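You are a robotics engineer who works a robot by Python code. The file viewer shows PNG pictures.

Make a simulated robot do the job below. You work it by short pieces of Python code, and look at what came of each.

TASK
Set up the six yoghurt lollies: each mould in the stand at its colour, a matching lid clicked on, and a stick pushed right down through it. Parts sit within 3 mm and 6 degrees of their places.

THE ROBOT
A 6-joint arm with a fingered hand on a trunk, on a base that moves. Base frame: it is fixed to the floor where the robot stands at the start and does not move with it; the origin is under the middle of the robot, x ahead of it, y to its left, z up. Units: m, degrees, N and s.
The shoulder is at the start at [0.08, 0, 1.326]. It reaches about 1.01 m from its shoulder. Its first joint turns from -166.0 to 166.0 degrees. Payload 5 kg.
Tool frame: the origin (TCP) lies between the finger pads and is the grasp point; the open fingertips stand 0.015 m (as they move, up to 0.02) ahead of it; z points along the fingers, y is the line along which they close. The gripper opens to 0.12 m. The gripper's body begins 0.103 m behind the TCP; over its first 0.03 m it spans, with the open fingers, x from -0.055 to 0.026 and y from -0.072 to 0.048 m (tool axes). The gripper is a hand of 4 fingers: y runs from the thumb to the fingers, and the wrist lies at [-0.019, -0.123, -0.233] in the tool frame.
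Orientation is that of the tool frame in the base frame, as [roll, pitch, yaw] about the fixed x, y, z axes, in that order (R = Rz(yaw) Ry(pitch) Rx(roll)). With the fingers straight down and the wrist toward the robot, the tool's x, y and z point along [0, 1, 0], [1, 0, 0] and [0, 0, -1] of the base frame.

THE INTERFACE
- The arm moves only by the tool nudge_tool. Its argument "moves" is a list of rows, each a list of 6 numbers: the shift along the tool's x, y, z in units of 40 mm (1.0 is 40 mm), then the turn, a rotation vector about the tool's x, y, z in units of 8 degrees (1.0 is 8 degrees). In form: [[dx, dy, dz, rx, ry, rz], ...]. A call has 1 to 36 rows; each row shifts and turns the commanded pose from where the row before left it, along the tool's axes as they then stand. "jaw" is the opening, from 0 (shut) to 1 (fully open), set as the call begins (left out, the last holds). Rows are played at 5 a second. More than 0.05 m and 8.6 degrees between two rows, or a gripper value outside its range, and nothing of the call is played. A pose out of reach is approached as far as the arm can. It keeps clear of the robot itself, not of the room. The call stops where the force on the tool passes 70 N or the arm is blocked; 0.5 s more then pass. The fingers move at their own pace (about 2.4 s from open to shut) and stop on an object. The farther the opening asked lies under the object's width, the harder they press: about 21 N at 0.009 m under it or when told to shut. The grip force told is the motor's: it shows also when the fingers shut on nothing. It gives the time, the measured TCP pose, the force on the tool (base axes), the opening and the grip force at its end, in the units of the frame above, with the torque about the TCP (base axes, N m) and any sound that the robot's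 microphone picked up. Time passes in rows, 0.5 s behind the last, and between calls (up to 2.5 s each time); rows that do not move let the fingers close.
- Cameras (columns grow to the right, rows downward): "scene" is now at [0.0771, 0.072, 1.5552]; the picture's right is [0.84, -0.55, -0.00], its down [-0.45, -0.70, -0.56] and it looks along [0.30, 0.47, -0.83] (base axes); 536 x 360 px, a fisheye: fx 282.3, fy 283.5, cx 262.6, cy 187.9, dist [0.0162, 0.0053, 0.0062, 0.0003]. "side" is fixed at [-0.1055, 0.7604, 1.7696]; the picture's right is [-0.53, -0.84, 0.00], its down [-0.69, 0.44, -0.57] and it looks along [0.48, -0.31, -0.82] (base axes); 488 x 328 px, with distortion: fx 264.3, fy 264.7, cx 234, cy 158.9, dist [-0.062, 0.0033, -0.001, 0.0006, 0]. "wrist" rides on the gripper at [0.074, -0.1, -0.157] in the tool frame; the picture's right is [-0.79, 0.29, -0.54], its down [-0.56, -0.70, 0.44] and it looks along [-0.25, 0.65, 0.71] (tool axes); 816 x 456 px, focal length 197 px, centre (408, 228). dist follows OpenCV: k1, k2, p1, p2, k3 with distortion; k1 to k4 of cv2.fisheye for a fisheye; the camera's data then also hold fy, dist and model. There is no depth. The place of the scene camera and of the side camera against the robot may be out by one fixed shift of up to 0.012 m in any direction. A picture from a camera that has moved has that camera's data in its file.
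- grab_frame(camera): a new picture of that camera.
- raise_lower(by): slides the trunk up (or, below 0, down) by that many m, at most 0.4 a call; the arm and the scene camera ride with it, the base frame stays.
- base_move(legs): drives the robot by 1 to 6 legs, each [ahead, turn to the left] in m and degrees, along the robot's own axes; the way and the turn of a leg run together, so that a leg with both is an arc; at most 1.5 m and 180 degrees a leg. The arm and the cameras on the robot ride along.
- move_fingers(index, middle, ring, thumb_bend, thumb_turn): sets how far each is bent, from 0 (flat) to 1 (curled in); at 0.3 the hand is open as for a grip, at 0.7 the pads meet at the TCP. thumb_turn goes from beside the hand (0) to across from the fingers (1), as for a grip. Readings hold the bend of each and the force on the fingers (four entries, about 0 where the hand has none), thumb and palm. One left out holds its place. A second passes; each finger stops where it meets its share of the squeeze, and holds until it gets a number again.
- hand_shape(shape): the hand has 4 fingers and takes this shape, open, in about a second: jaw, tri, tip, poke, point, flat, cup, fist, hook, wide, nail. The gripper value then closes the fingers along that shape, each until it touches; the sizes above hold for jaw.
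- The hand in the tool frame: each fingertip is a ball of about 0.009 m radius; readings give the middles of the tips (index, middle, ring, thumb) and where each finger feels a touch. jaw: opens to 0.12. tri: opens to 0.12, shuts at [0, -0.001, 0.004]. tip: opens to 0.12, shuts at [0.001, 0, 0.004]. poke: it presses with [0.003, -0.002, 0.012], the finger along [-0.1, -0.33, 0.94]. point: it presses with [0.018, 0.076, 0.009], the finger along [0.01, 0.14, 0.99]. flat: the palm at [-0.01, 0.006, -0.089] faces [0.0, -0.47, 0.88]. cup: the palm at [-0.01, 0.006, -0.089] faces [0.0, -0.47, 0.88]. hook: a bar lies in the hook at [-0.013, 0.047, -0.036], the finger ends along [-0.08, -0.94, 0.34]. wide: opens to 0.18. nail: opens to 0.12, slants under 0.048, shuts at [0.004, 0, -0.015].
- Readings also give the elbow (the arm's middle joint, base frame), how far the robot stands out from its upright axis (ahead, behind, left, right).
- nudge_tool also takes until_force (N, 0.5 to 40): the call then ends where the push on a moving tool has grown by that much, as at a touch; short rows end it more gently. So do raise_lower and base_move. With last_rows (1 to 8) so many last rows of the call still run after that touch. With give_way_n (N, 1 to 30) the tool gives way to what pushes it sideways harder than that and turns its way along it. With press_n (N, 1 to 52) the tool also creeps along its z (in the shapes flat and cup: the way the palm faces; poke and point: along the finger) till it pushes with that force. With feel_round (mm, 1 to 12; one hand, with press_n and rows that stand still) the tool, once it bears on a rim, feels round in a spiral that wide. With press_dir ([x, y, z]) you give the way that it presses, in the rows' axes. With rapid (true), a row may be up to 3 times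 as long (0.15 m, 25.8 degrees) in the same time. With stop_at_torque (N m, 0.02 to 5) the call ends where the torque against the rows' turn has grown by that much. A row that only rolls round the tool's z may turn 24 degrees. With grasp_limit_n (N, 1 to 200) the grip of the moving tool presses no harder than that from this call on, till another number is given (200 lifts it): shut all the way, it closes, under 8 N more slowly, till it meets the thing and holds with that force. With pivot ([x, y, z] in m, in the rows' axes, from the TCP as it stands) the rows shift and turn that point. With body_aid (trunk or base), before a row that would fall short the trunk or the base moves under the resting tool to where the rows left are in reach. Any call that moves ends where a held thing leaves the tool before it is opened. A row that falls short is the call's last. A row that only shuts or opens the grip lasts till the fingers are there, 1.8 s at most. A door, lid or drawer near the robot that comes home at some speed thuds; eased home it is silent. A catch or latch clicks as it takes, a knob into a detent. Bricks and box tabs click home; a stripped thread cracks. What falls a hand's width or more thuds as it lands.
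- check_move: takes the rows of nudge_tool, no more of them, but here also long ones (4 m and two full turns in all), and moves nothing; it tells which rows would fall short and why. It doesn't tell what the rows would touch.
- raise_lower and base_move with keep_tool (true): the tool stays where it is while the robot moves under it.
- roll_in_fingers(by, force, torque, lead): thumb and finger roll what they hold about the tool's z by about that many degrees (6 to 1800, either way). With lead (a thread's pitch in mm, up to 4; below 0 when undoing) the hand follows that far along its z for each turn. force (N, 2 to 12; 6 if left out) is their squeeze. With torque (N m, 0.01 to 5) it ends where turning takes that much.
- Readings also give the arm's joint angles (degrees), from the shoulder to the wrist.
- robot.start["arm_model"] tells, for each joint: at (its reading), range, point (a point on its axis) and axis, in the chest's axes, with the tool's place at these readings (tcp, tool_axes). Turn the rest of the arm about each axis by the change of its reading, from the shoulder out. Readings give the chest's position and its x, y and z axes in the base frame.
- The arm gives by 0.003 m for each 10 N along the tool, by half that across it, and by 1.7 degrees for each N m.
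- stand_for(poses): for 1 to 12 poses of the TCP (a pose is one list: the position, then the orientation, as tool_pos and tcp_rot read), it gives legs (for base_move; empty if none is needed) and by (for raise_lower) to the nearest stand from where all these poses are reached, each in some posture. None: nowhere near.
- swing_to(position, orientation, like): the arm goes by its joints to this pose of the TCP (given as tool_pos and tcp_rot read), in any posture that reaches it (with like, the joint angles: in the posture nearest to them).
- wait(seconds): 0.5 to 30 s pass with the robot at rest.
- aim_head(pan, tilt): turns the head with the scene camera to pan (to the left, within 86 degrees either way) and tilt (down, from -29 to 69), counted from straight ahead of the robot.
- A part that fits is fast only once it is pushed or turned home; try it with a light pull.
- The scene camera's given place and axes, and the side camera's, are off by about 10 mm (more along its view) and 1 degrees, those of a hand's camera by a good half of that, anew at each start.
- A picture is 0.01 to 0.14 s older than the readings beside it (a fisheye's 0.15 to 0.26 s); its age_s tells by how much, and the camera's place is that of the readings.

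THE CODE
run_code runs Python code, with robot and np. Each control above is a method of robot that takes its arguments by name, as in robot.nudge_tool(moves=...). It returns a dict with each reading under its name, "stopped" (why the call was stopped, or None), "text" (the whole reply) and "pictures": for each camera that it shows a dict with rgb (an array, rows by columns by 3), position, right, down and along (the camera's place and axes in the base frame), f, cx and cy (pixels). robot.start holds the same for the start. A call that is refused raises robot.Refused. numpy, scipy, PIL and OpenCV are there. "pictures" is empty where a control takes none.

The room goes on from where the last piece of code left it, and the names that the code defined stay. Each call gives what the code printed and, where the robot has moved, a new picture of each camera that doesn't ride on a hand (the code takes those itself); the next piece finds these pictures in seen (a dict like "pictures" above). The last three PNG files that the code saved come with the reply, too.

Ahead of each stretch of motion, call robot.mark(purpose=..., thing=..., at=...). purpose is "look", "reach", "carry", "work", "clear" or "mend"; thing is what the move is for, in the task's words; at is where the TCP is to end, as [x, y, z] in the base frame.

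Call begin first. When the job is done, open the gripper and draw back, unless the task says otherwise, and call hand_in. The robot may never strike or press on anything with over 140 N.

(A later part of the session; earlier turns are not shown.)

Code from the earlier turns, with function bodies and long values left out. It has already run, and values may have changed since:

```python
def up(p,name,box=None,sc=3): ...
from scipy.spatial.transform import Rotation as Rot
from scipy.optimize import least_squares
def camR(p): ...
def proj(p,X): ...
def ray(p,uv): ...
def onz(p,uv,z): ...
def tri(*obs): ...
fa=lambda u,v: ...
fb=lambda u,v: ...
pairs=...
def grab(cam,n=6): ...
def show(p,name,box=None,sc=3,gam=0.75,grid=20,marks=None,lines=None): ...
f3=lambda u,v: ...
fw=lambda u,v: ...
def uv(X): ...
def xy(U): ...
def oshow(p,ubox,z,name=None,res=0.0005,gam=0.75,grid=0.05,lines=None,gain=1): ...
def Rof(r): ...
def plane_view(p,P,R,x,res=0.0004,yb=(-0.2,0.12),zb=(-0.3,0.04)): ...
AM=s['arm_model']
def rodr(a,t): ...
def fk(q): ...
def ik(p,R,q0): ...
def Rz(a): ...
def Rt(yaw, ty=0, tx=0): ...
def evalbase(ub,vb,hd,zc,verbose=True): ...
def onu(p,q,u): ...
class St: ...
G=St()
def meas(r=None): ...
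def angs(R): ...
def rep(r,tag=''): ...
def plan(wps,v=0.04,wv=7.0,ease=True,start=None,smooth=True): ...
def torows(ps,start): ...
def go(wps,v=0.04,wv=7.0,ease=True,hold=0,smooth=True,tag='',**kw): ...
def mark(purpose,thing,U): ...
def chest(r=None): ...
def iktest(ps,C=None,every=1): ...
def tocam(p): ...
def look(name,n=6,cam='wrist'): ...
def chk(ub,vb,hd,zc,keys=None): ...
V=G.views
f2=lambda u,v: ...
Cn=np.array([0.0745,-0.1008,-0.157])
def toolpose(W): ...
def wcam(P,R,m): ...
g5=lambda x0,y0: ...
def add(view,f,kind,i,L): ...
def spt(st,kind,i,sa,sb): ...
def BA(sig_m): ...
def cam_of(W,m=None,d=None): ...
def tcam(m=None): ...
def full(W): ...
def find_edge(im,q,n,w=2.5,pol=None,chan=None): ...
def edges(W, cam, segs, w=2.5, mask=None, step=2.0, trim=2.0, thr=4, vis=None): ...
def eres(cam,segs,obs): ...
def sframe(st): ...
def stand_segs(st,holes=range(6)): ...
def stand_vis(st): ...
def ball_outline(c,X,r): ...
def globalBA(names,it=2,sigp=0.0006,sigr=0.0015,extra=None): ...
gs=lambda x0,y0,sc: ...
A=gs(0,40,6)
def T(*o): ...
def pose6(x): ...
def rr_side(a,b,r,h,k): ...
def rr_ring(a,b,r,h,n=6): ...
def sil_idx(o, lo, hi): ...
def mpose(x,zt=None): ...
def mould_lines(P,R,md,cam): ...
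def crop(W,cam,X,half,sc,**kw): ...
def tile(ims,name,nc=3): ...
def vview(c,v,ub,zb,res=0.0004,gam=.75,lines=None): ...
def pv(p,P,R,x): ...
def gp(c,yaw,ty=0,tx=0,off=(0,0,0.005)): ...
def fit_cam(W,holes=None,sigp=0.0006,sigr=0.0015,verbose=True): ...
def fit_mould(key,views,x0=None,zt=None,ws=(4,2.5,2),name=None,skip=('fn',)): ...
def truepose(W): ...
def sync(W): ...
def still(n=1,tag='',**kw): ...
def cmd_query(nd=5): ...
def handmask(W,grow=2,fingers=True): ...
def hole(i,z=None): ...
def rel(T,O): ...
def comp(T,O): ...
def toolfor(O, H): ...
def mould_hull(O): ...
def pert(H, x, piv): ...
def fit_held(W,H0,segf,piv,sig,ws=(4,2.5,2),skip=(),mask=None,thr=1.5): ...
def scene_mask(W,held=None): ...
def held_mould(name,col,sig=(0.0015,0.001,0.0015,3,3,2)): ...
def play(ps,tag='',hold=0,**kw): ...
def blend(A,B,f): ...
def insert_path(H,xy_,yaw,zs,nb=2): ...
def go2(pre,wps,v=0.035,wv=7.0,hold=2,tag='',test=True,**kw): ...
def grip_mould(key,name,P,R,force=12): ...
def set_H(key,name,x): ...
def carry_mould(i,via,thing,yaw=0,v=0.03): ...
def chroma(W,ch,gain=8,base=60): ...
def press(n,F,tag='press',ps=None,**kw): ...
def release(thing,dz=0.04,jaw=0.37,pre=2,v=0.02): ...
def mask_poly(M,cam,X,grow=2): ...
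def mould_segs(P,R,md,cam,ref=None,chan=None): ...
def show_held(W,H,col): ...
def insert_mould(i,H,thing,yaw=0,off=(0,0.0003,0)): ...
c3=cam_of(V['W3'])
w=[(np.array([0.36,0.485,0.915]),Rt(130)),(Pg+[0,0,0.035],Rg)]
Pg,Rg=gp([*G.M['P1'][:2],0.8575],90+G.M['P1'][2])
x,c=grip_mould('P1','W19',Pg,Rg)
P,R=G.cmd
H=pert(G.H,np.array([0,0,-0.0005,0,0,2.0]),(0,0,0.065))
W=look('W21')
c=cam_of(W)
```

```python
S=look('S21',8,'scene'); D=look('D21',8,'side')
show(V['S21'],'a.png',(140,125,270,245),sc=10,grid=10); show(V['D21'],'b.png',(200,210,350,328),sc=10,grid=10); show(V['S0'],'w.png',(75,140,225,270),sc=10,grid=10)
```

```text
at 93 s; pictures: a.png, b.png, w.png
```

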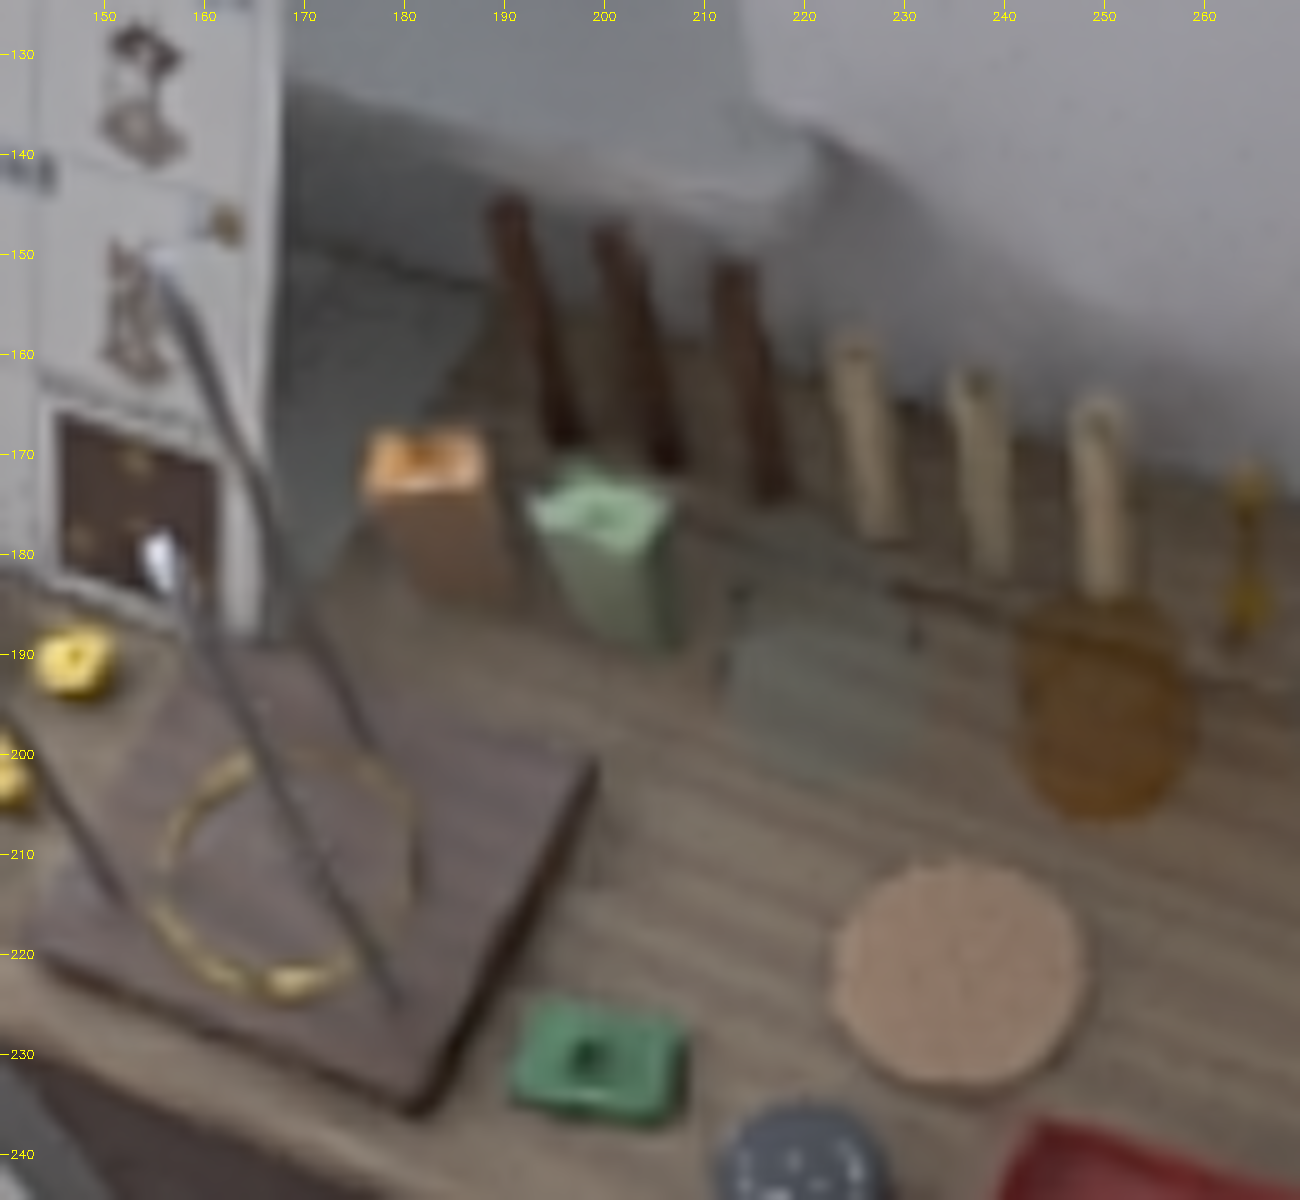

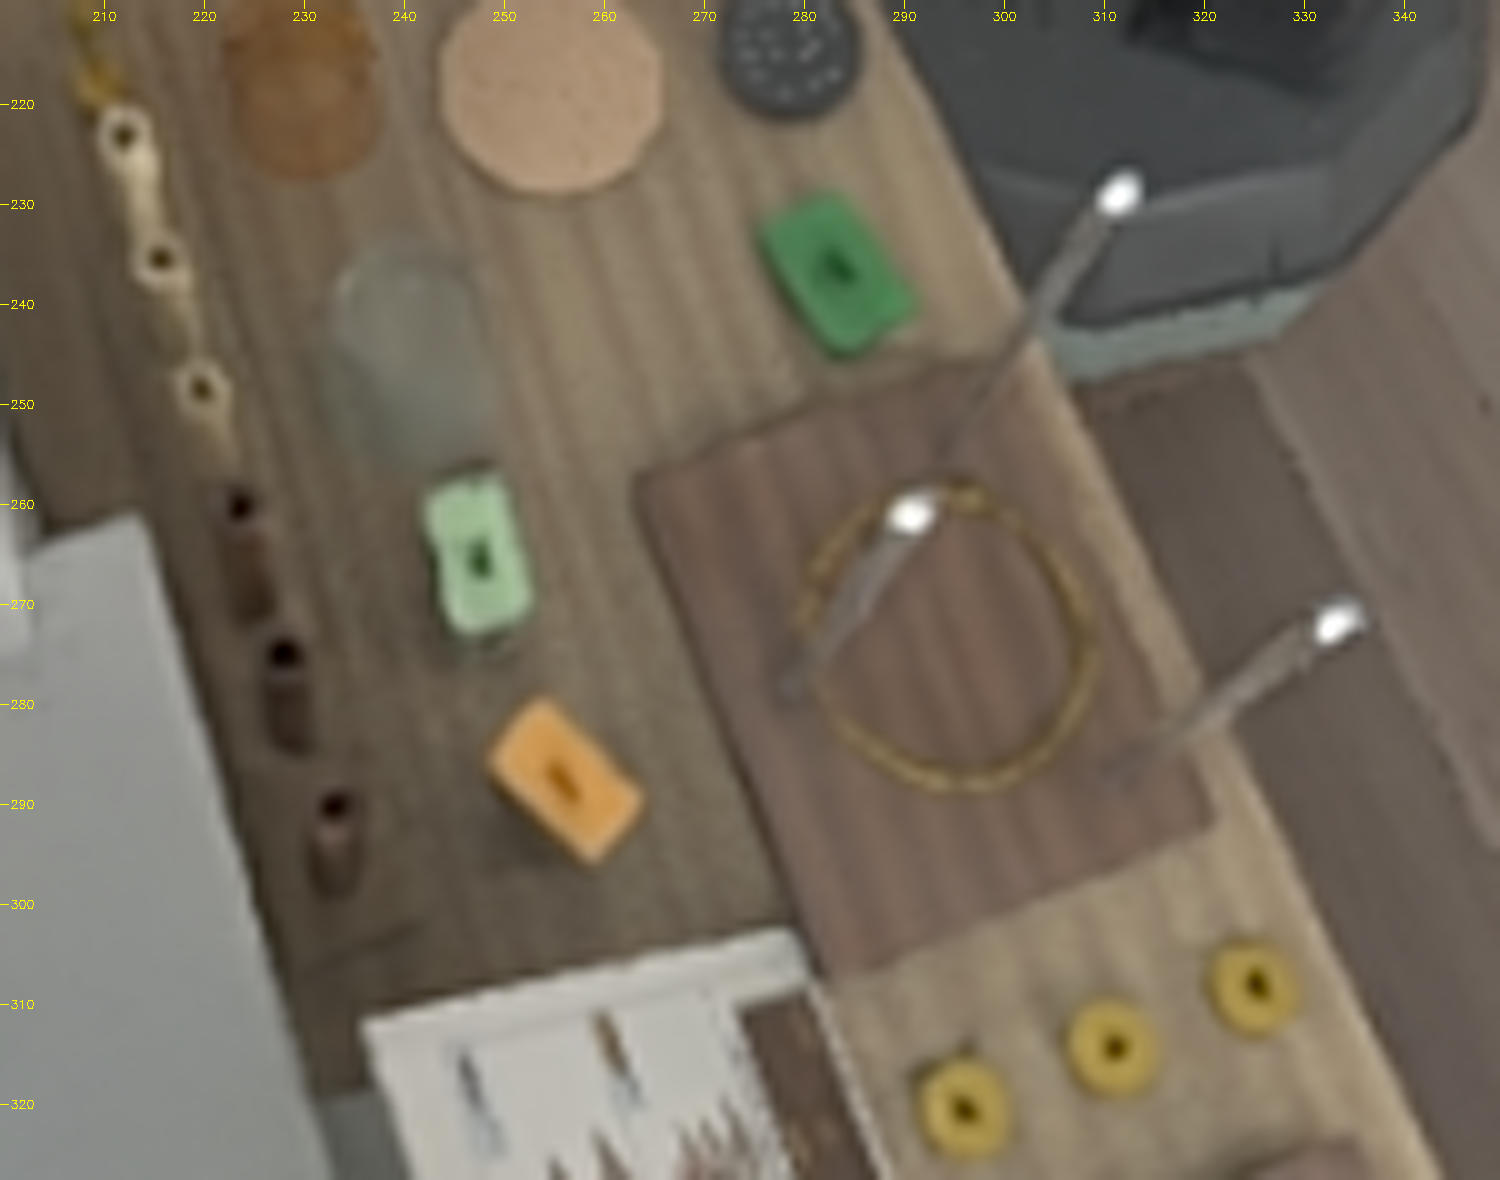

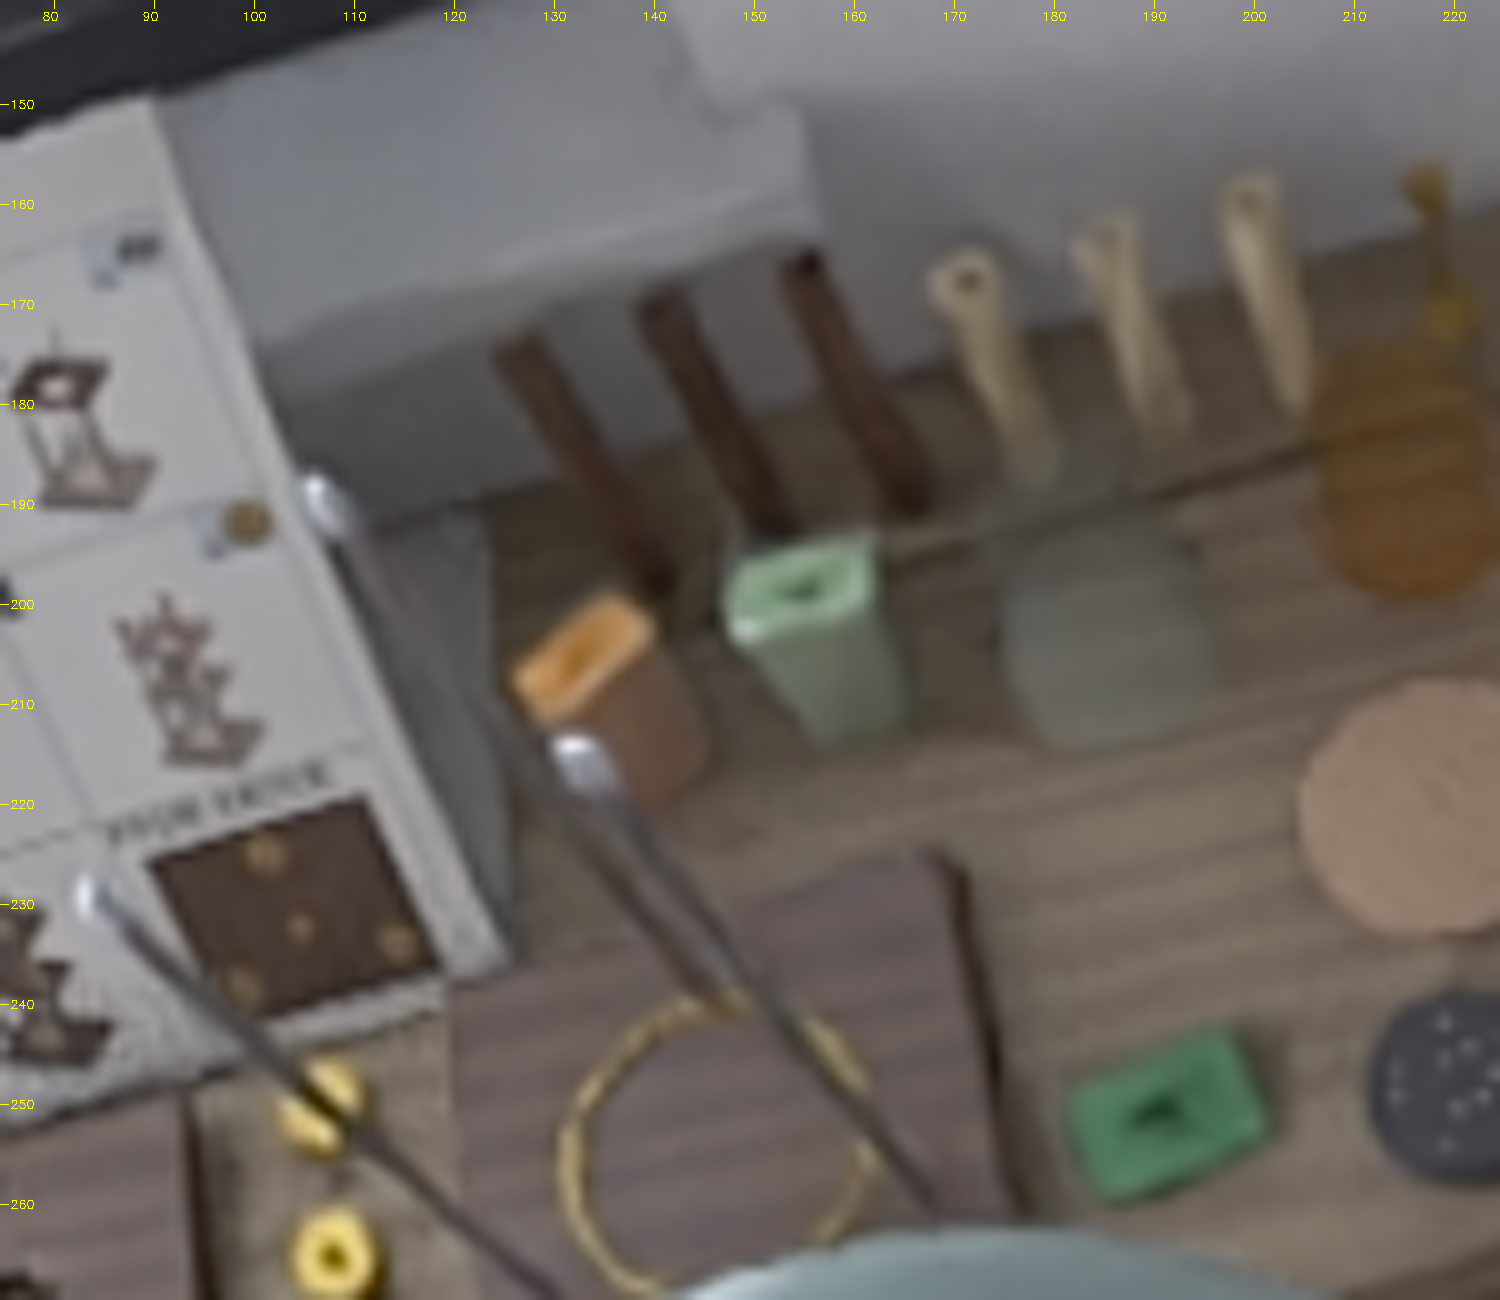

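```python
s21=gs(140,125,10); d21=gs(200,210,10); s0=gs(75,140,10); w14=gs(400,0,7); w18=gs(380,10,5)
TP={'mO1':{'S21':s21(424,460),'D':d21(564,780),'S0':s0(580,661),'W14':w14(368,812)},
'mG1':{'S21':s21(600,515),'D':d21(480,559),'S0':s0(801,591),'W14':w14(400,930)},
'lG1':{'S21':s21(589,1053),'D':d21(837,269),'S0':s0(1160,1111),'W18':w18(88,891),'W14':f2(765,270)},
'rod1':{'S21':s21(158,262),'D':d21(911,515),'S0':s0(316,492),'W18':w18(1010,350)},
'rod2':{'S21':s21(158,548),'D':d21(1119,193),'S0':s0(575,750),'W18':w18(815,55)},
'rod3':{'D':d21(1337,622),'S0':s0(88,893),'W18':w18(810,118)},
'rod2b':{'S21':s21(395,1000),'W18':w18(162,798),'W14':f2(768,222)},
'rod1b':{'S21':s21(372,752),'D':d21(790,690),'W14':w14(105,820)},
'cardT':{'D':d21(360,1020),'S0':s0(150,95),'W14':w14(940,368),'W18':w18(1222,767)},
'cardB':{'S21':s21(262,640),'D':d21(797,928),'S0':s0(510,962),'W14':w14(150,775)},
'T1':{'S21':s21(508,205),'D':d21(335,806),'S0':s0(517,345),'W14':w14(622,797)},
'T2':{'S21':s21(615,235),'D':d21(283,654),'S0':s0(661,298),'W14':w14(648,868)},
'T3':{'S21':s21(735,270),'D':d21(240,505),'S0':s0(803,265),'W14':w14(685,948)},
'L1':{'S21':s21(856,352),'D':d21(202,390),'S0':s0(968,280),'W14':w14(652,1087)},
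'L3':{'S21':s21(1101,422),'D':d21(124,135),'S0':s0(1249,201)},
'board':{'S21':s21(594,755),'D':d21(636,478),'S0':s0(938,845),'W14':w14(152,985)},
'cork':{'S21':s21(958,975),'D':d21(552,85),'S0':s0(1432,806),'W14':f2(823,373),'W18':f2(790,510)},
'sill':{'S21':s21(775,205),'D':d21(138,513),'S0':s0(805,185),'W14':w14(748,990)}}
KP=[('D',fb(536,614),[0.1505,0.5143,0.8635]),('S0',fa(571,397),[0.1505,0.5143,0.8635]),('D',fb(567,440),[0.2956,0.4308,0.8635]),('S0',fa(799,434),[0.2956,0.4308,0.8635]),('D',fb(277,204),[0.644,0.596,0.8635]),('S0',fa(1074,165),[0.644,0.596,0.8635]),('D',fb(246,151),[0.7303,0.603,0.8635]),('S0',fa(1142,141),[0.7303,0.603,0.8635])]
for i in range(1,7): KP+=[('S0',fa(*pairs['h%d'%i][0]),hole(i)),('D',fb(*pairs['h%d'%i][1]),hole(i))]
def adj(p,x,own):
    q=dict(p); Rc=camR(p).T; 
    q['position']=p['position']+Rc@x[:3]; A_=Rc@Rot.from_rotvec(x[3:6]).as_matrix(); q['right'],q['down'],q['along']=A_.T; return q
ks=list(TP); CW={n:cam_of(V[n]) for n in('W14','W18')}
def cams(x): return {'D':adj(V['D0'],x[:6],1),'S0':adj(V['S0'],x[6:12],1),'S21':adj(V['S21'],x[6:12]+x[12:18],1),**CW}
c0=cams(np.zeros(18)); X0=np.concatenate([tri(*[(c0[n],q) for n,q in TP[k].items()])[0] for k in ks])
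def res(x):
    cs=cams(x); X=x[18:].reshape(-1,3)
    return np.r_[np.concatenate([proj(cs[n],P)[0]-q for k,P in zip(ks,X) for n,q in TP[k].items()])/0.5,np.concatenate([proj(cs[n],P)[0]-q for n,q,P in KP])/0.5,x[:12]/np.r_[[.012]*3,[.02]*3,[.012]*3,[.02]*3],x[12:18]/np.r_[[.001]*3,[.002]*3],(X[:2,2]-0.8635)/0.001]
o=least_squares(res,np.r_[np.zeros(18),X0],x_scale=1e-3,loss='soft_l1'); print(o.x[:18],np.median(np.abs(o.fun))); sd=np.sqrt(np.diag(np.linalg.inv(o.jac.T@o.jac)))
OBS=dict(zip(ks,o.x[18:].reshape(-1,3))); G.xs=o.x[:18].copy()
for k,e in zip(ks,sd[18:].reshape(-1,3)): print(k,OBS[k],np.round(e*1000,1))
cs=cams(o.x); Dc=cs['D']; Dc['f32']=V['D21']['f32']
for k,L in (('O1',[(543,693),(648,797),(592,867),(485,760)]),('G1',[(420,485),(497,470),(537,617),(450,638)])):
    Q=np.array([onz(Dc,d21(*q),0.8635)[:2] for q in L]); print(k,Q.mean(0),[round(np.degrees(np.arctan2(*(Q[(i+1)%4]-Q[i])[::-1]))%180,1) for i in range(4)])
oshow(Dc,(-0.28,0.05,0.5,0.75),0.8635,'a.png',res=0.00025,grid=0.02);
```

```text
[ 0.0087 -0.0031  0.0004 -0.0019 -0.0053  0.0081 -0.0036 -0.0084 -0.0023 -0.002   0.0089 -0.0023 -0.0005 -0.0006  0.0002  0.001  -0.0041  0.0015] 0.3640153027180588
mO1 [-0.1742  0.6041  0.8629] [2.  1.3 1. ]
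mG1 [-0.1011  0.605   0.863 ] [1.7 1.3 0.9]
lG1 [-0.0369  0.4345  0.8019] [1.6 1.  1.7]
rod1 [-0.1683  0.5188  1.0711] [1.8 0.8 0.5]
rod2 [-0.1098  0.4292  1.0722] [1.6 0.5 0.4]
rod3 [-0.2298  0.4307  1.0712] [2.  0.7 0.5]
rod2b [-0.1062  0.4274  0.8101] [3.6 1.  2.6]
rod1b [-0.1653  0.5161  0.8085] [2.3 2.1 2.3]
cardT [-0.2301  0.6912  1.0536] [2.1 1.4 0.5]
cardB [-0.2325  0.545   0.802 ] [2.6 1.5 1.9]
T1 [-0.1656  0.6785  0.9212] [2.2 1.9 1.6]
T2 [-0.1199  0.6784  0.9216] [1.8 1.7 1.6]
T3 [-0.0732  0.6772  0.9216] [1.6 1.5 1.1]
L1 [-0.028   0.6757  0.8965] [1.5 1.6 1.2]
L3 [0.0644 0.6754 0.8959] [1.4 1.8 2.5]
board [-0.0835  0.5371  0.8084] [1.8 1.3 1.7]
cork [0.0685 0.5095 0.7938] [1.4 1.  1.9]
sill [-0.0685  0.7066  0.9249] [1.9 1.9 1.4]
O1 [-0.1737  0.6032] [np.float64(26.5), np.float64(118.3), np.float64(26.8), np.float64(117.3)]
G1 [-0.0988  0.6058] [np.float64(81.5), np.float64(174.7), np.float64(83.7), np.float64(171.4)]
at 93 s; pictures: a.png
```

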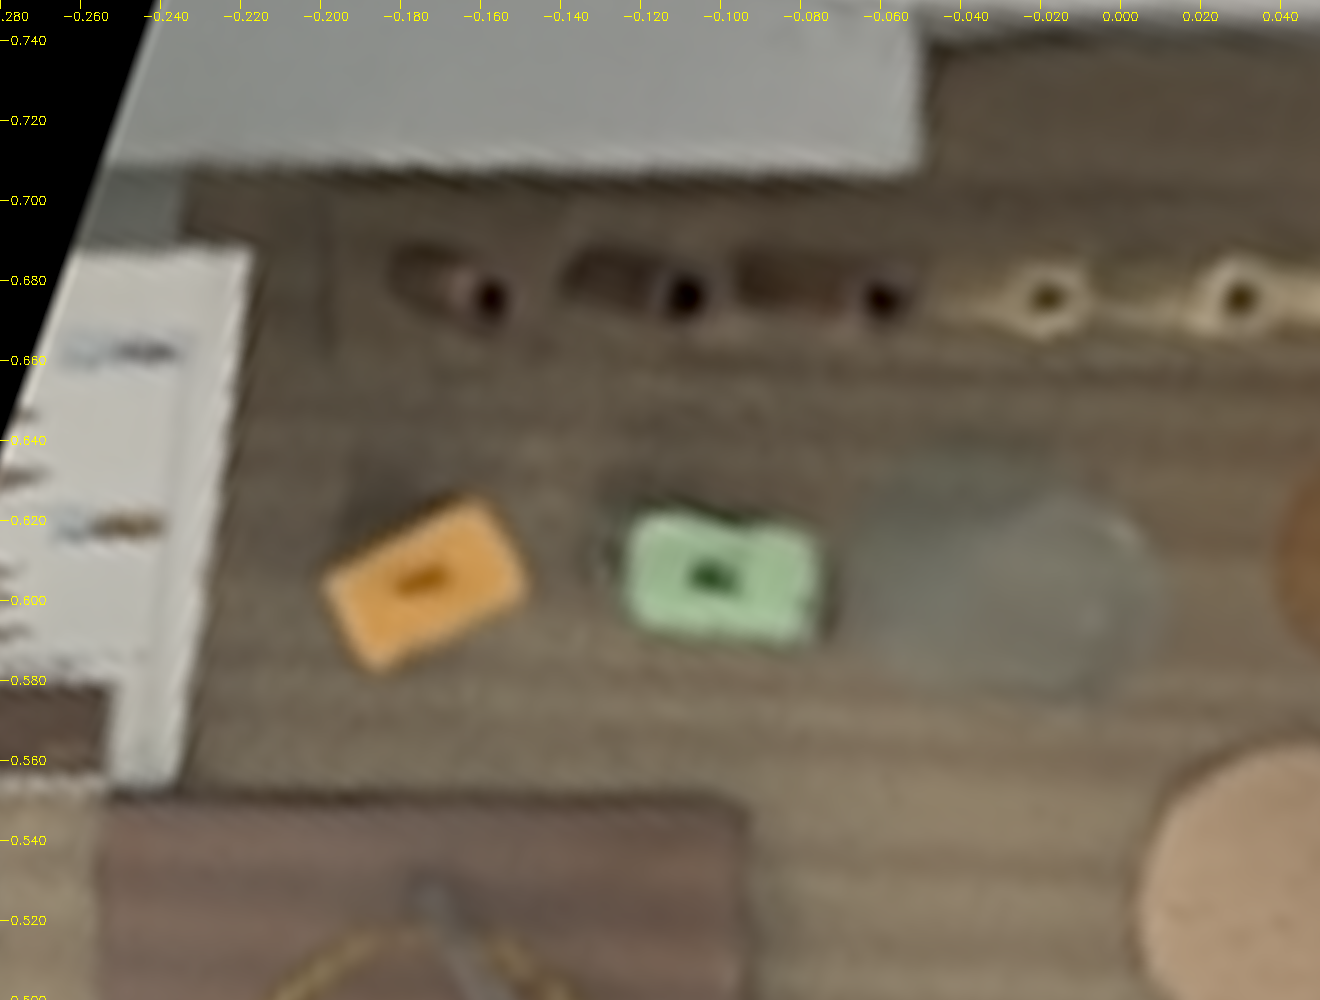

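```python
def caps(A_,B_,ra,rb=None,n=5,name=''):
    rb=ra if rb is None else rb
    return [(np.array(A_)*(1-t)+np.array(B_)*t,ra*(1-t)+rb*t,name) for t in np.linspace(0,1,n)]
def hand_spheres(shape,w,yi=None,yt=None):
    S=[]; yi=w/2+0.009 if yi is None else yi; yt=-w/2-0.009 if yt is None else yt
    def finger(x0,x1,y,bow,name):
        m=np.array([x0,0.038,-0.078]); t=np.array([x1,y,0.005]); p=(m+t)/2+[0,bow,-0.002]; d=0.25*m+0.75*t+[0,bow*0.72,0.002]
        return caps(m,p,.012,.0105,4,name)+caps(p,d,.0105,.0095,3,name)+caps(d,t,.0095,.009,4,name)
    def curled(x,zp,name): return caps([x,0.038,-0.08],[x,0.026,zp],.012,.01,4,name)+caps([x,0.026,zp],[x,0,zp-0.012],.01,.009,3,name)
    S+=finger(0.010,0.011 if shape=='tri' else 0.001,yi,0.015,'index')
    S+=finger(-0.013,-0.0115,yi,0.025,'middle') if shape=='tri' else curled(-0.013,-0.024,'middle')
    S+=curled(-0.036,-0.03,'ring')+[(np.array([-0.05,0.025,-0.088]),0.011,'palm')]
    k2=np.array([0,-0.032+0.35*yt,-0.05]); k=np.array([0,-0.014+0.68*yt,-0.02])
    S+=caps([0,-0.03,-0.105],k2,.018,.0125,5,'thumb')+caps(k2,k,.0125,.0105,4,'thumb')+caps(k,[0,yt,0.004],.0105,.009,4,'thumb')
    for x in (0.010,-0.015,-0.04): S+=caps([x,0.032,-0.092],[-0.015+(x+0.015)*0.8,-0.055,-0.142],.019,.02,7,'palm')
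    wr=np.array([-0.019,-0.123,-0.233]); ax=np.array([0,0.6,0.8])
    S+=caps(wr+ax*0.085,wr+ax*0.03,.036,.038,3,'flange')+[(wr,0.05,'wrist')]
    cp=Cn+G.m[:3]; al=tcam()['along']
    S+=caps(cp-al*0.008,cp-al*0.025,.019,.019,2,'camera')+caps(cp-al*0.015,wr+ax*0.08,.007,.01,6,'stalk')
    return np.array([a[0] for a in S]),np.array([a[1] for a in S]),[a[2] for a in S]
def d_cyl(c,r,z1):
    def f(X):
        dr=np.hypot(X[:,0]-c[0],X[:,1]-c[1])-r; dz=X[:,2]-z1; return np.where(dz>0,np.hypot(np.maximum(dr,0),dz),np.maximum(dr,dz))
    return f
def d_box(c,R,h):
    def f(X):
        q=np.abs((X-np.array(c))@R)-np.array(h); return np.linalg.norm(np.maximum(q,0),axis=1)+np.minimum(q.max(1),0)
    return f
def d_mould(x,zb): return d_box([x[0],x[1],zb+0.038],Rz(x[2]),[0.024,0.0145,0.0385])
cd=OBS['cardT']-OBS['cardB']; cd[0]=0; cl=np.linalg.norm(cd); cd/=cl; cR=np.stack([[1,0,0],cd,np.cross([1,0,0],cd)],1)
ENV={'rod1':d_cyl(OBS['rod1'],.005,1.073),'rod2':d_cyl(OBS['rod2'],.005,1.073),'rod3':d_cyl(OBS['rod3'],.005,1.073),
'card':d_box((OBS['cardT']+OBS['cardB'])/2+[-0.13,0,0],cR,[0.13,cl/2,0.003]),'sill':d_box([-0.5,0.80,0.91],np.eye(3),[0.435,0.095,0.025]),
'jar':d_cyl([-0.025,0.605],0.033,0.868),'amber':d_cyl([0.075,0.61],0.035,0.88),'glass':d_cyl([0.2,0.62],0.043,0.865),'board':d_box([-0.165,0.465,0.8],np.eye(3),[0.083,0.073,0.009]),
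'wallB':d_box([0.45,0.85,1.2],np.eye(3),[0.55,0.105,1]),'wallR':d_box([0.92,0.3,1.2],np.eye(3),[0.1,1,1]),'pin':d_cyl([0.564,0.548],0.008,0.855),'valve':d_cyl([0.11,0.675],0.01,0.9),
'standtop':d_box([G.st[0],G.st[1],0.82],Rz(G.psi),[0.2085,0.028,0.0207]),'standbase':d_box([G.st[0],G.st[1],0.795],Rz(G.psi),[0.212,0.042,0.0045])}
for k in('T1','T2','T3'): ENV[k]=d_cyl(OBS[k],.0085,0.923)
for k,u in enumerate((-0.028,0.018,0.064)): ENV['L%d'%k]=d_cyl([u,0.676],.0085,0.898)
for k,u in enumerate((0.308,0.376,0.444,0.512,0.581,0.649)): ENV['stick%d'%(k+1)]=d_box([u,0.662,0.843],np.eye(3),[0.0055,0.002,0.051])
for i in (3,4,5,6): ENV['m%d'%i]=d_mould([*hole(i)[:2],G.psi],G.zs)
G.M['O1']=np.array([-0.174,0.6038,27.2]); G.M['G1']=np.array([-0.1005,0.6053,-7])
ENV['G1']=d_mould(G.M['G1'],G.zb); ENV['O1']=d_mould(G.M['O1'],G.zb)
def clear(P,R,HS,skip=(),top=3):
    X=HS[0]@R.T+P; out=[]
    for k,f in ENV.items():
        if k in skip: continue
        d=f(X)-HS[1]; i=d.argmin(); out.append((round(d[i]*1000,1),k,HS[2][i]))
    return sorted(out)[:top]
def reach(P,R,zc=None):
    c,Rc=chest(); c=c.copy()
    if zc: c[2]=zc
    pc=Rc.T@(P-c); q,e,pts=ik(pc,Rc.T@R,[-np.degrees(np.arctan2(pc[1],pc[0]-.08)),30,80,0,-80,0]); return np.round(q),round(e,4)
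res_=[]
HS=hand_spheres('tip',0.056)
for dy in(-15,-10,-5,0,5,10):
  for ty in(0,-5,-10,-15,-20,-25):
    for tx in(0,-5,-10,5):
        P,R=gp([*G.M['O1'][:2],0.859],G.M['O1'][2]+180+dy,ty,tx); cl_=clear(P,R,HS,('O1',),4); res_.append((cl_[0][0]-0.1*abs(dy)-0.1*abs(tx),dy,ty,tx,cl_))
for a in sorted(res_,reverse=True)[:8]: print(a, reach(*gp([*G.M['O1'][:2],0.859],G.M['O1'][2]+180+a[1],a[2],a[3])))
for shape in('tip','tri'):
  res_=[]; HS=hand_spheres(shape,0.041)
  for dy in((-10,0,5,10,15) if shape=='tip' else (0,)):
    for ty in(10,15,20,25,30):
      for tx in(0,-5,-10,-15):
        P,R=gp([*G.M['G1'][:2],0.858],G.M['G1'][2]+90+dy,ty,tx); cl_=clear(P,R,HS,('O1','G1'),4); res_.append((cl_[0][0]-0.1*abs(dy)-0.2*abs(tx),dy,ty,tx,cl_))
  print(shape)
  for a in sorted(res_,reverse=True)[:6]: print(a, reach(*gp([*G.M['G1'][:2],0.859],G.M['G1'][2]+90+a[1],a[2],a[3])))
```

```text
Traceback (most recent call last):
  File "code49", line 59, in <module>
    for a in sorted(res_,reverse=True)[:8]: print(a, reach(*gp([*G.M['O1'][:2],0.859],G.M['O1'][2]+180+a[1],a[2],a[3])))
                                                     ~~~~~^^^^^^^^^^^^^^^^^^^^^^^^^^^^^^^^^^^^^^^^^^^^^^^^^^^^^^^^^^^^^
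  File "code49", line 52, in reach
    pc=Rc.T@(P-c); q,e,pts=ik(pc,Rc.T@R,[-np.degrees(np.arctan2(pc[1],pc[0]-.08)),30,80,0,-80,0]); return np.round(q),round(e,4)
                           ~~^^^^^^^^^^^^^^^^^^^^^^^^^^^^^^^^^^^^^^^^^^^^^^^^^^^^^^^^^^^^^^^^^^^^
  File "code7", line 16, in ik
    P,Rr,pts,axs=fk(q)
                 ~~^^^
  File "code7", line 12, in fk
    return R@TP+t,R@TA,np.array(pts),np.array(axs)
           ~^~~
ValueError: matmul: Input operand 1 does not have enough dimensions (has 0, gufunc core with signature (n?,k),(k,m?)->(n?,m?) requires 1)
at 93 s; pictures: none, as the robot has not moved
```

```python
TP=np.array(AM['tcp'])
for a in sorted(res_,reverse=True)[:8]: print(a[1:], reach(*gp([*G.M['O1'][:2],0.859],G.M['O1'][2]+180+a[1],a[2],a[3])))
for shape in('tip','tri'):
  res_=[]; HS=hand_spheres(shape,0.041)
  for dy in((-10,0,5,10,15) if shape=='tip' else (0,)):
    for ty in(10,15,20,25,30):
      for tx in(0,-5,-10,-15):
        P,R=gp([*G.M['G1'][:2],0.858],G.M['G1'][2]+90+dy,ty,tx); cl_=clear(P,R,HS,('O1','G1'),4); res_.append((cl_[0][0]-0.1*abs(dy)-0.2*abs(tx),dy,ty,tx,[(float(a),b,c) for a,b,c in cl_]))
  print(shape)
  for a in sorted(res_,reverse=True)[:6]: print(a[1:], reach(*gp([*G.M['G1'][:2],0.859],G.M['G1'][2]+90+a[1],a[2],a[3])))
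```

```text
(10, -15, 0, [(np.float64(9.2), 'G1', 'thumb'), (np.float64(10.5), 'card', 'ring'), (np.float64(15.3), 'rod1', 'palm'), (np.float64(38.6), 'T2', 'thumb')]) (array([ -74.,   61.,    9.,   42.,  -62., -113.]), np.float64(0.0308))
(10, -10, -5, [(np.float64(8.9), 'G1', 'thumb'), (np.float64(10.7), 'card', 'ring'), (np.float64(21.0), 'wallB', 'wrist'), (np.float64(25.9), 'rod1', 'palm')]) (array([ -72.,   63.,    4.,   44.,  -66., -114.]), np.float64(0.0516))
(5, -20, 5, [(np.float64(8.2), 'G1', 'thumb'), (np.float64(9.4), 'rod1', 'palm'), (np.float64(9.8), 'card', 'ring'), (np.float64(43.0), 'T2', 'thumb')]) (array([ -76.,   52.,   25.,   35.,  -60., -103.]), np.float64(0.0))
(10, -20, 0, [(np.float64(8.1), 'G1', 'thumb'), (np.float64(8.2), 'rod1', 'palm'), (np.float64(13.4), 'card', 'ring'), (np.float64(39.3), 'T1', 'thumb')]) (array([ -74.,   54.,   20.,   42.,  -63., -114.]), np.float64(0.0131))
(5, -15, 0, [(np.float64(7.4), 'G1', 'thumb'), (np.float64(10.0), 'card', 'ring'), (np.float64(17.1), 'rod1', 'palm'), (np.float64(41.7), 'T1', 'ring')]) (array([ -74.,   61.,    7.,   42.,  -58., -110.]), np.float64(0.0216))
(5, -10, 0, [(np.float64(7.1), 'card', 'ring'), (np.float64(8.3), 'G1', 'thumb'), (np.float64(25.0), 'rod1', 'palm'), (np.float64(38.8), 'T2', 'thumb')]) (array([ -74.,   64.,    2.,   41.,  -60., -108.]), np.float64(0.0355))
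(10, -15, -5, [(np.float64(8.0), 'G1', 'thumb'), (np.float64(14.0), 'card', 'ring'), (np.float64(18.7), 'rod1', 'palm'), (np.float64(34.5), 'T2', 'thumb')]) (array([ -72.,   60.,    9.,   47.,  -65., -117.]), np.float64(0.0378))
(0, -10, 0, [(np.float64(6.4), 'card', 'ring'), (np.float64(6.7), 'G1', 'thumb'), (np.float64(27.5), 'rod1', 'palm'), (np.float64(37.1), 'T1', 'ring')]) (array([ -74.,   64.,    2.,   41.,  -57., -104.]), np.float64(0.0267))
tip
(15, 10, -10, [(14.9, 'jar', 'ring'), (17.8, 'T2', 'index'), (20.3, 'rod2', 'camera'), (24.0, 'T3', 'index')]) (array([-83.,  23.,  73., -25., -55.,  49.]), np.float64(0.0))
(15, 10, -5, [(13.6, 'T2', 'index'), (14.7, 'jar', 'ring'), (19.6, 'rod1', 'camera'), (21.1, 'T3', 'ring')]) (array([-82.,  26.,  72., -20., -58.,  44.]), np.float64(0.0))
(10, 10, -10, [(13.5, 'jar', 'ring'), (19.3, 'rod1', 'camera'), (19.6, 'T2', 'index'), (20.3, 'rod2', 'wrist')]) (array([-85.,  24.,  72., -30., -57.,  56.]), np.float64(0.0001))
(10, 10, -15, [(14.3, 'jar', 'ring'), (16.8, 'rod2', 'wrist'), (23.7, 'T2', 'index'), (24.8, 'T3', 'index')]) (array([-86.,  22.,  72., -37., -54.,  61.]), np.float64(0.0))
(15, 15, 0, [(10.9, 'jar', 'ring'), (11.3, 'T2', 'index'), (13.1, 'T3', 'middle'), (23.5, 'L0', 'ring')]) (array([-79.,  26.,  71., -10., -59.,  40.]), np.float64(0.0))
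(15, 15, -5, [(10.6, 'jar', 'ring'), (15.3, 'T2', 'index'), (18.6, 'T3', 'index'), (28.1, 'L0', 'ring')]) (array([-80.,  24.,  73., -15., -55.,  44.]), np.float64(0.0))
tri
(0, 15, -10, [(6.4, 'T3', 'middle'), (7.7, 'rod2', 'wrist'), (8.3, 'jar', 'ring'), (9.0, 'rod1', 'camera')]) (array([-87.,  24.,  70., -36., -60.,  71.]), np.float64(0.0))
(0, 20, -15, [(5.8, 'jar', 'ring'), (12.8, 'T3', 'middle'), (18.5, 'rod2', 'wrist'), (24.8, 'rod1', 'camera')]) (array([-87.,  21.,  72., -42., -54.,  79.]), np.float64(0.0))
(0, 20, -10, [(4.3, 'jar', 'ring'), (7.9, 'T3', 'middle'), (19.1, 'rod1', 'camera'), (23.6, 'T2', 'index')]) (array([-85.,  22.,  73., -34., -56.,  73.]), np.float64(0.0))
(0, 20, -5, [(2.6, 'jar', 'ring'), (3.2, 'T3', 'middle'), (15.9, 'rod1', 'camera'), (21.2, 'T2', 'index')]) (array([-84.,  23.,  73., -26., -58.,  67.]), np.float64(0.0))
(0, 15, -5, [(1.8, 'T3', 'middle'), (2.4, 'rod1', 'camera'), (6.6, 'jar', 'ring'), (17.5, 'rod2', 'wrist')]) (array([-85.,  26.,  70., -29., -62.,  65.]), np.float64(0.0))
(0, 15, -15, [(2.6, 'rod2', 'wrist'), (9.8, 'jar', 'ring'), (11.3, 'T3', 'middle'), (17.9, 'rod1', 'camera')]) (array([-88.,  23.,  69., -43., -58.,  77.]), np.float64(0.0))
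at 93 s; pictures: none, as the robot has not moved
```

```python
Pg,Rg=gp([*G.M['O1'][:2],0.859],G.M['O1'][2]+187,-15,0)
for zc in (1.30,1.33,1.36,1.39): print(zc,reach(Pg,Rg,zc),reach(Pg+[0,0,.04],Rg,zc),reach(Pg+[0.1,0,.07],Rg,zc),reach(np.array([0.05,0.58,0.93]),Rt(195,-15),zc),reach(np.array([0.2,0.52,0.92]),Rt(160,-10),zc))
Ph,Rh=gp([*hole(1)[:2],0.867],G.psi+187,-15,0)
for zc in (1.44,1.47,1.5,1.53): print(zc,reach(Ph,Rh,zc),reach(Ph+[0,0,.055],Rh,zc),reach(np.array([0.15,0.54,0.93]),Rt(200,-15),zc))
def pathclear(ps,HS,skip=(),held=None):
    out={}
    for k,(p,R) in enumerate(ps):
        for d,a,b in clear(p,R,HS,skip,4):
            if a not in out or d<out[a][0]: out[a]=(float(d),b,k)
    return sorted([(v[0],a,v[1],v[2]) for a,v in out.items()])[:5]
HS=hand_spheres('tip',0.058)
w=[(np.array([0.25,0.51,0.925]),Rt(150,-8)),(np.array([0.03,0.585,0.925]),Rt(195,-15)),(Pg+[0.045,0,0.045],Rg),(Pg+[0,0,0.03],Rg)]
st=(G.cmd[0]+[0,0,.045],G.cmd[1]); ps,rows=plan(w,v=0.01,wv=2,start=st); print(pathclear(ps,HS))
ps,rows=plan([(Pg,Rg)],v=0.003,start=w[-1]); print(pathclear(ps,HS))
```

```text
1.3 (array([-74.,  55.,  42.,  37., -82., -94.]), np.float64(0.0)) (array([-74.,  55.,  47.,  37., -87., -90.]), np.float64(0.0)) (array([ -67.,   46.,   70.,   39., -102.,  -87.]), np.float64(0.0)) (array([ -58.,   31.,   99.,   38., -107.,  -71.]), np.float64(0.0)) (array([ -46.,   15.,  126.,   30., -110.,  -47.]), np.float64(0.0))
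1.33 (array([-74.,  55.,  36.,  38., -77., -97.]), np.float64(0.0)) (array([-74.,  55.,  43.,  37., -83., -93.]), np.float64(0.0)) (array([-67.,  45.,  68.,  39., -99., -89.]), np.float64(0.0)) (array([ -58.,   29.,   97.,   37., -104.,  -74.]), np.float64(0.0001)) (array([ -46.,   12.,  123.,   29., -106.,  -50.]), np.float64(0.0001))
1.36 (array([ -74.,   57.,   26.,   39.,  -72., -102.]), np.float64(0.0)) (array([-74.,  55.,  38.,  37., -79., -96.]), np.float64(0.0)) (array([-67.,  43.,  65.,  39., -96., -92.]), np.float64(0.0)) (array([ -58.,   27.,   94.,   36., -101.,  -76.]), np.float64(0.0)) (array([ -46.,    9.,  121.,   28., -101.,  -53.]), np.float64(0.0001))
1.39 (array([ -74.,   59.,   17.,   40.,  -66., -107.]), np.float64(0.006)) (array([ -74.,   56.,   30.,   38.,  -74., -100.]), np.float64(0.0001)) (array([-67.,  43.,  62.,  38., -93., -94.]), np.float64(0.0001)) (array([-58.,  25.,  92.,  36., -97., -79.]), np.float64(0.0)) (array([-46.,   7., 118.,  28., -97., -55.]), np.float64(0.0001))
1.44 (array([ -15.,    0.,  108.,   42., -111., -110.]), np.float64(0.0)) (array([ -15.,    3.,  115.,   45., -115., -103.]), np.float64(0.017)) (array([ -48.,   16.,   98.,   40., -103.,  -92.]), np.float64(0.0001))
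1.47 (array([ -15.,   -0.,  103.,   41., -107., -114.]), np.float64(0.0)) (array([ -15.,    1.,  111.,   43., -114., -107.]), np.float64(0.0)) (array([-48.,  15.,  94.,  40., -99., -95.]), np.float64(0.0))
1.5 (array([ -15.,   -0.,   98.,   40., -103., -117.]), np.float64(0.0)) (array([ -15.,    0.,  107.,   42., -110., -111.]), np.float64(0.0001)) (array([-48.,  14.,  90.,  39., -95., -98.]), np.float64(0.0))
1.53 (array([ -15.,   -0.,   93.,   39.,  -99., -120.]), np.float64(0.0)) (array([ -15.,   -0.,  102.,   41., -106., -114.]), np.float64(0.0)) (array([ -48.,   14.,   85.,   39.,  -92., -101.]), np.float64(0.0))
[(12.1, 'card', 'ring', 75), (14.3, 'rod1', 'palm', 73), (14.4, 'O1', 'index', 74), (17.7, 'G1', 'thumb', 73), (29.2, 'm3', 'thumb', 3)]
[(4.6, 'O1', 'index', 7), (7.5, 'G1', 'thumb', 12), (10.1, 'card', 'ring', 12), (16.3, 'rod1', 'palm', 0)]
at 93 s; pictures: none, as the robot has not moved
```

```python
r=release('purple mould',0.05)
mark('reach','orange mould',Pg)
r=rep(robot.hand_shape(shape='tip'),'tip'); print(r['fingertips'],r['bend'])
w=[(np.array([0.25,0.51,0.975]),Rt(140,-8)),(np.array([0.0,0.585,1.005]),Rt(185,-15))]
r=go2(0,w,v=0.04,jaw=0.49,hold=0,tag='travel'); print(r['fingertips'],r['bend'])
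r=rep(robot.raise_lower(by=-0.075),'trunk'); G.cmd=cmd_query()[:2]; print(G.cmd[0],angs(G.cmd[1]))
W=look('W22'); show(W,'w.png',sc=2,grid=50)
c=cam_of(W); show(W,'a.png',(300,60,600,330),sc=5,lines=mould_lines(*mpose(G.M['O1'],G.zb),G.md,c)+mould_lines(*mpose(G.M['G1'],G.zb),G.md,c)+[proj(c,[OBS['cardB'],OBS['cardT']]),proj(c,[OBS['rod1'],OBS['rod1']-[0,0,.26]])])
```

```text
release t 96.1 P [0.52   0.4486 0.9191] ang [91.6 -0.3  0.1] F [0.9 0.9 0.3] T [ 0.03 -0.02 -0.02] w 0.0432 gf 0.0 q [-2.7, -6.0, 0.0, 125.8, 20.8, -88.6, -31.6] zc 1.4259 stop None
    joints allow a turn about the tool's z of [100.0, -50.0]
    rows 7 meas-cmd mm [-0.7 -0.6  0.8] deg [ 0.1  -0.06  0.01] cmd-last [0. 0. 0.]
tip t 97.0 P [0.52   0.4487 0.9188] ang [91.4 -0.3  0.2] F [ 0.3 -0.7 -0.4] T [-0.02  0.04  0.01] w 0.1159 gf 0.0 q [-2.7, -6.0, 0.0, 125.7, 20.8, -88.6, -31.6] zc 1.4259 stop None
[[0.0009, 0.0639, 0.0054], [-0.0108, -0.0037, -0.0509], [-0.033, -0.008, -0.066], [0.0003, -0.0702, 0.0022]] [0.32, 0.91, 0.95, 0.3, 0.97]
travel t 100.8 P [0.003  0.586  1.0056] ang [-175.   -14.9   -0.2] F [-0.3 -0.1  0. ] T [-0.02 -0.    0.  ] w 0.0584 gf 0.1 q [-63.6, 28.4, 0.0, 94.1, 29.6, -94.2, -64.5] zc 1.4259 stop None
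    joints allow a turn about the tool's z of [160.0, -50.0]
    rows 16 meas-cmd mm [3.  1.  0.6] deg [-0.12  0.18  0.05] cmd-last [0. 0. 0.]
[[0.0003, 0.0379, 0.0047], [-0.0103, -0.0034, -0.0555], [-0.0327, -0.0081, -0.0651], [0.0005, -0.0393, 0.0045]] [0.5, 0.93, 0.95, 0.51, 1.0]
trunk t 102.2 P [0.0034 0.5856 0.9308] ang [-175.1  -15.1   -0.1] F [-0.3 -0.1 -0.3] T [ 0.   -0.01 -0.01] w 0.0584 gf 0.0 q [-63.7, 28.3, 0.0, 94.4, 29.5, -94.1, -64.5] zc 1.3501 stop None
[0.0038 0.5868 0.9308] [-174.983   -14.9793   -0.0179]
at 102 s; pictures: scene, side, w.png, a.png
```

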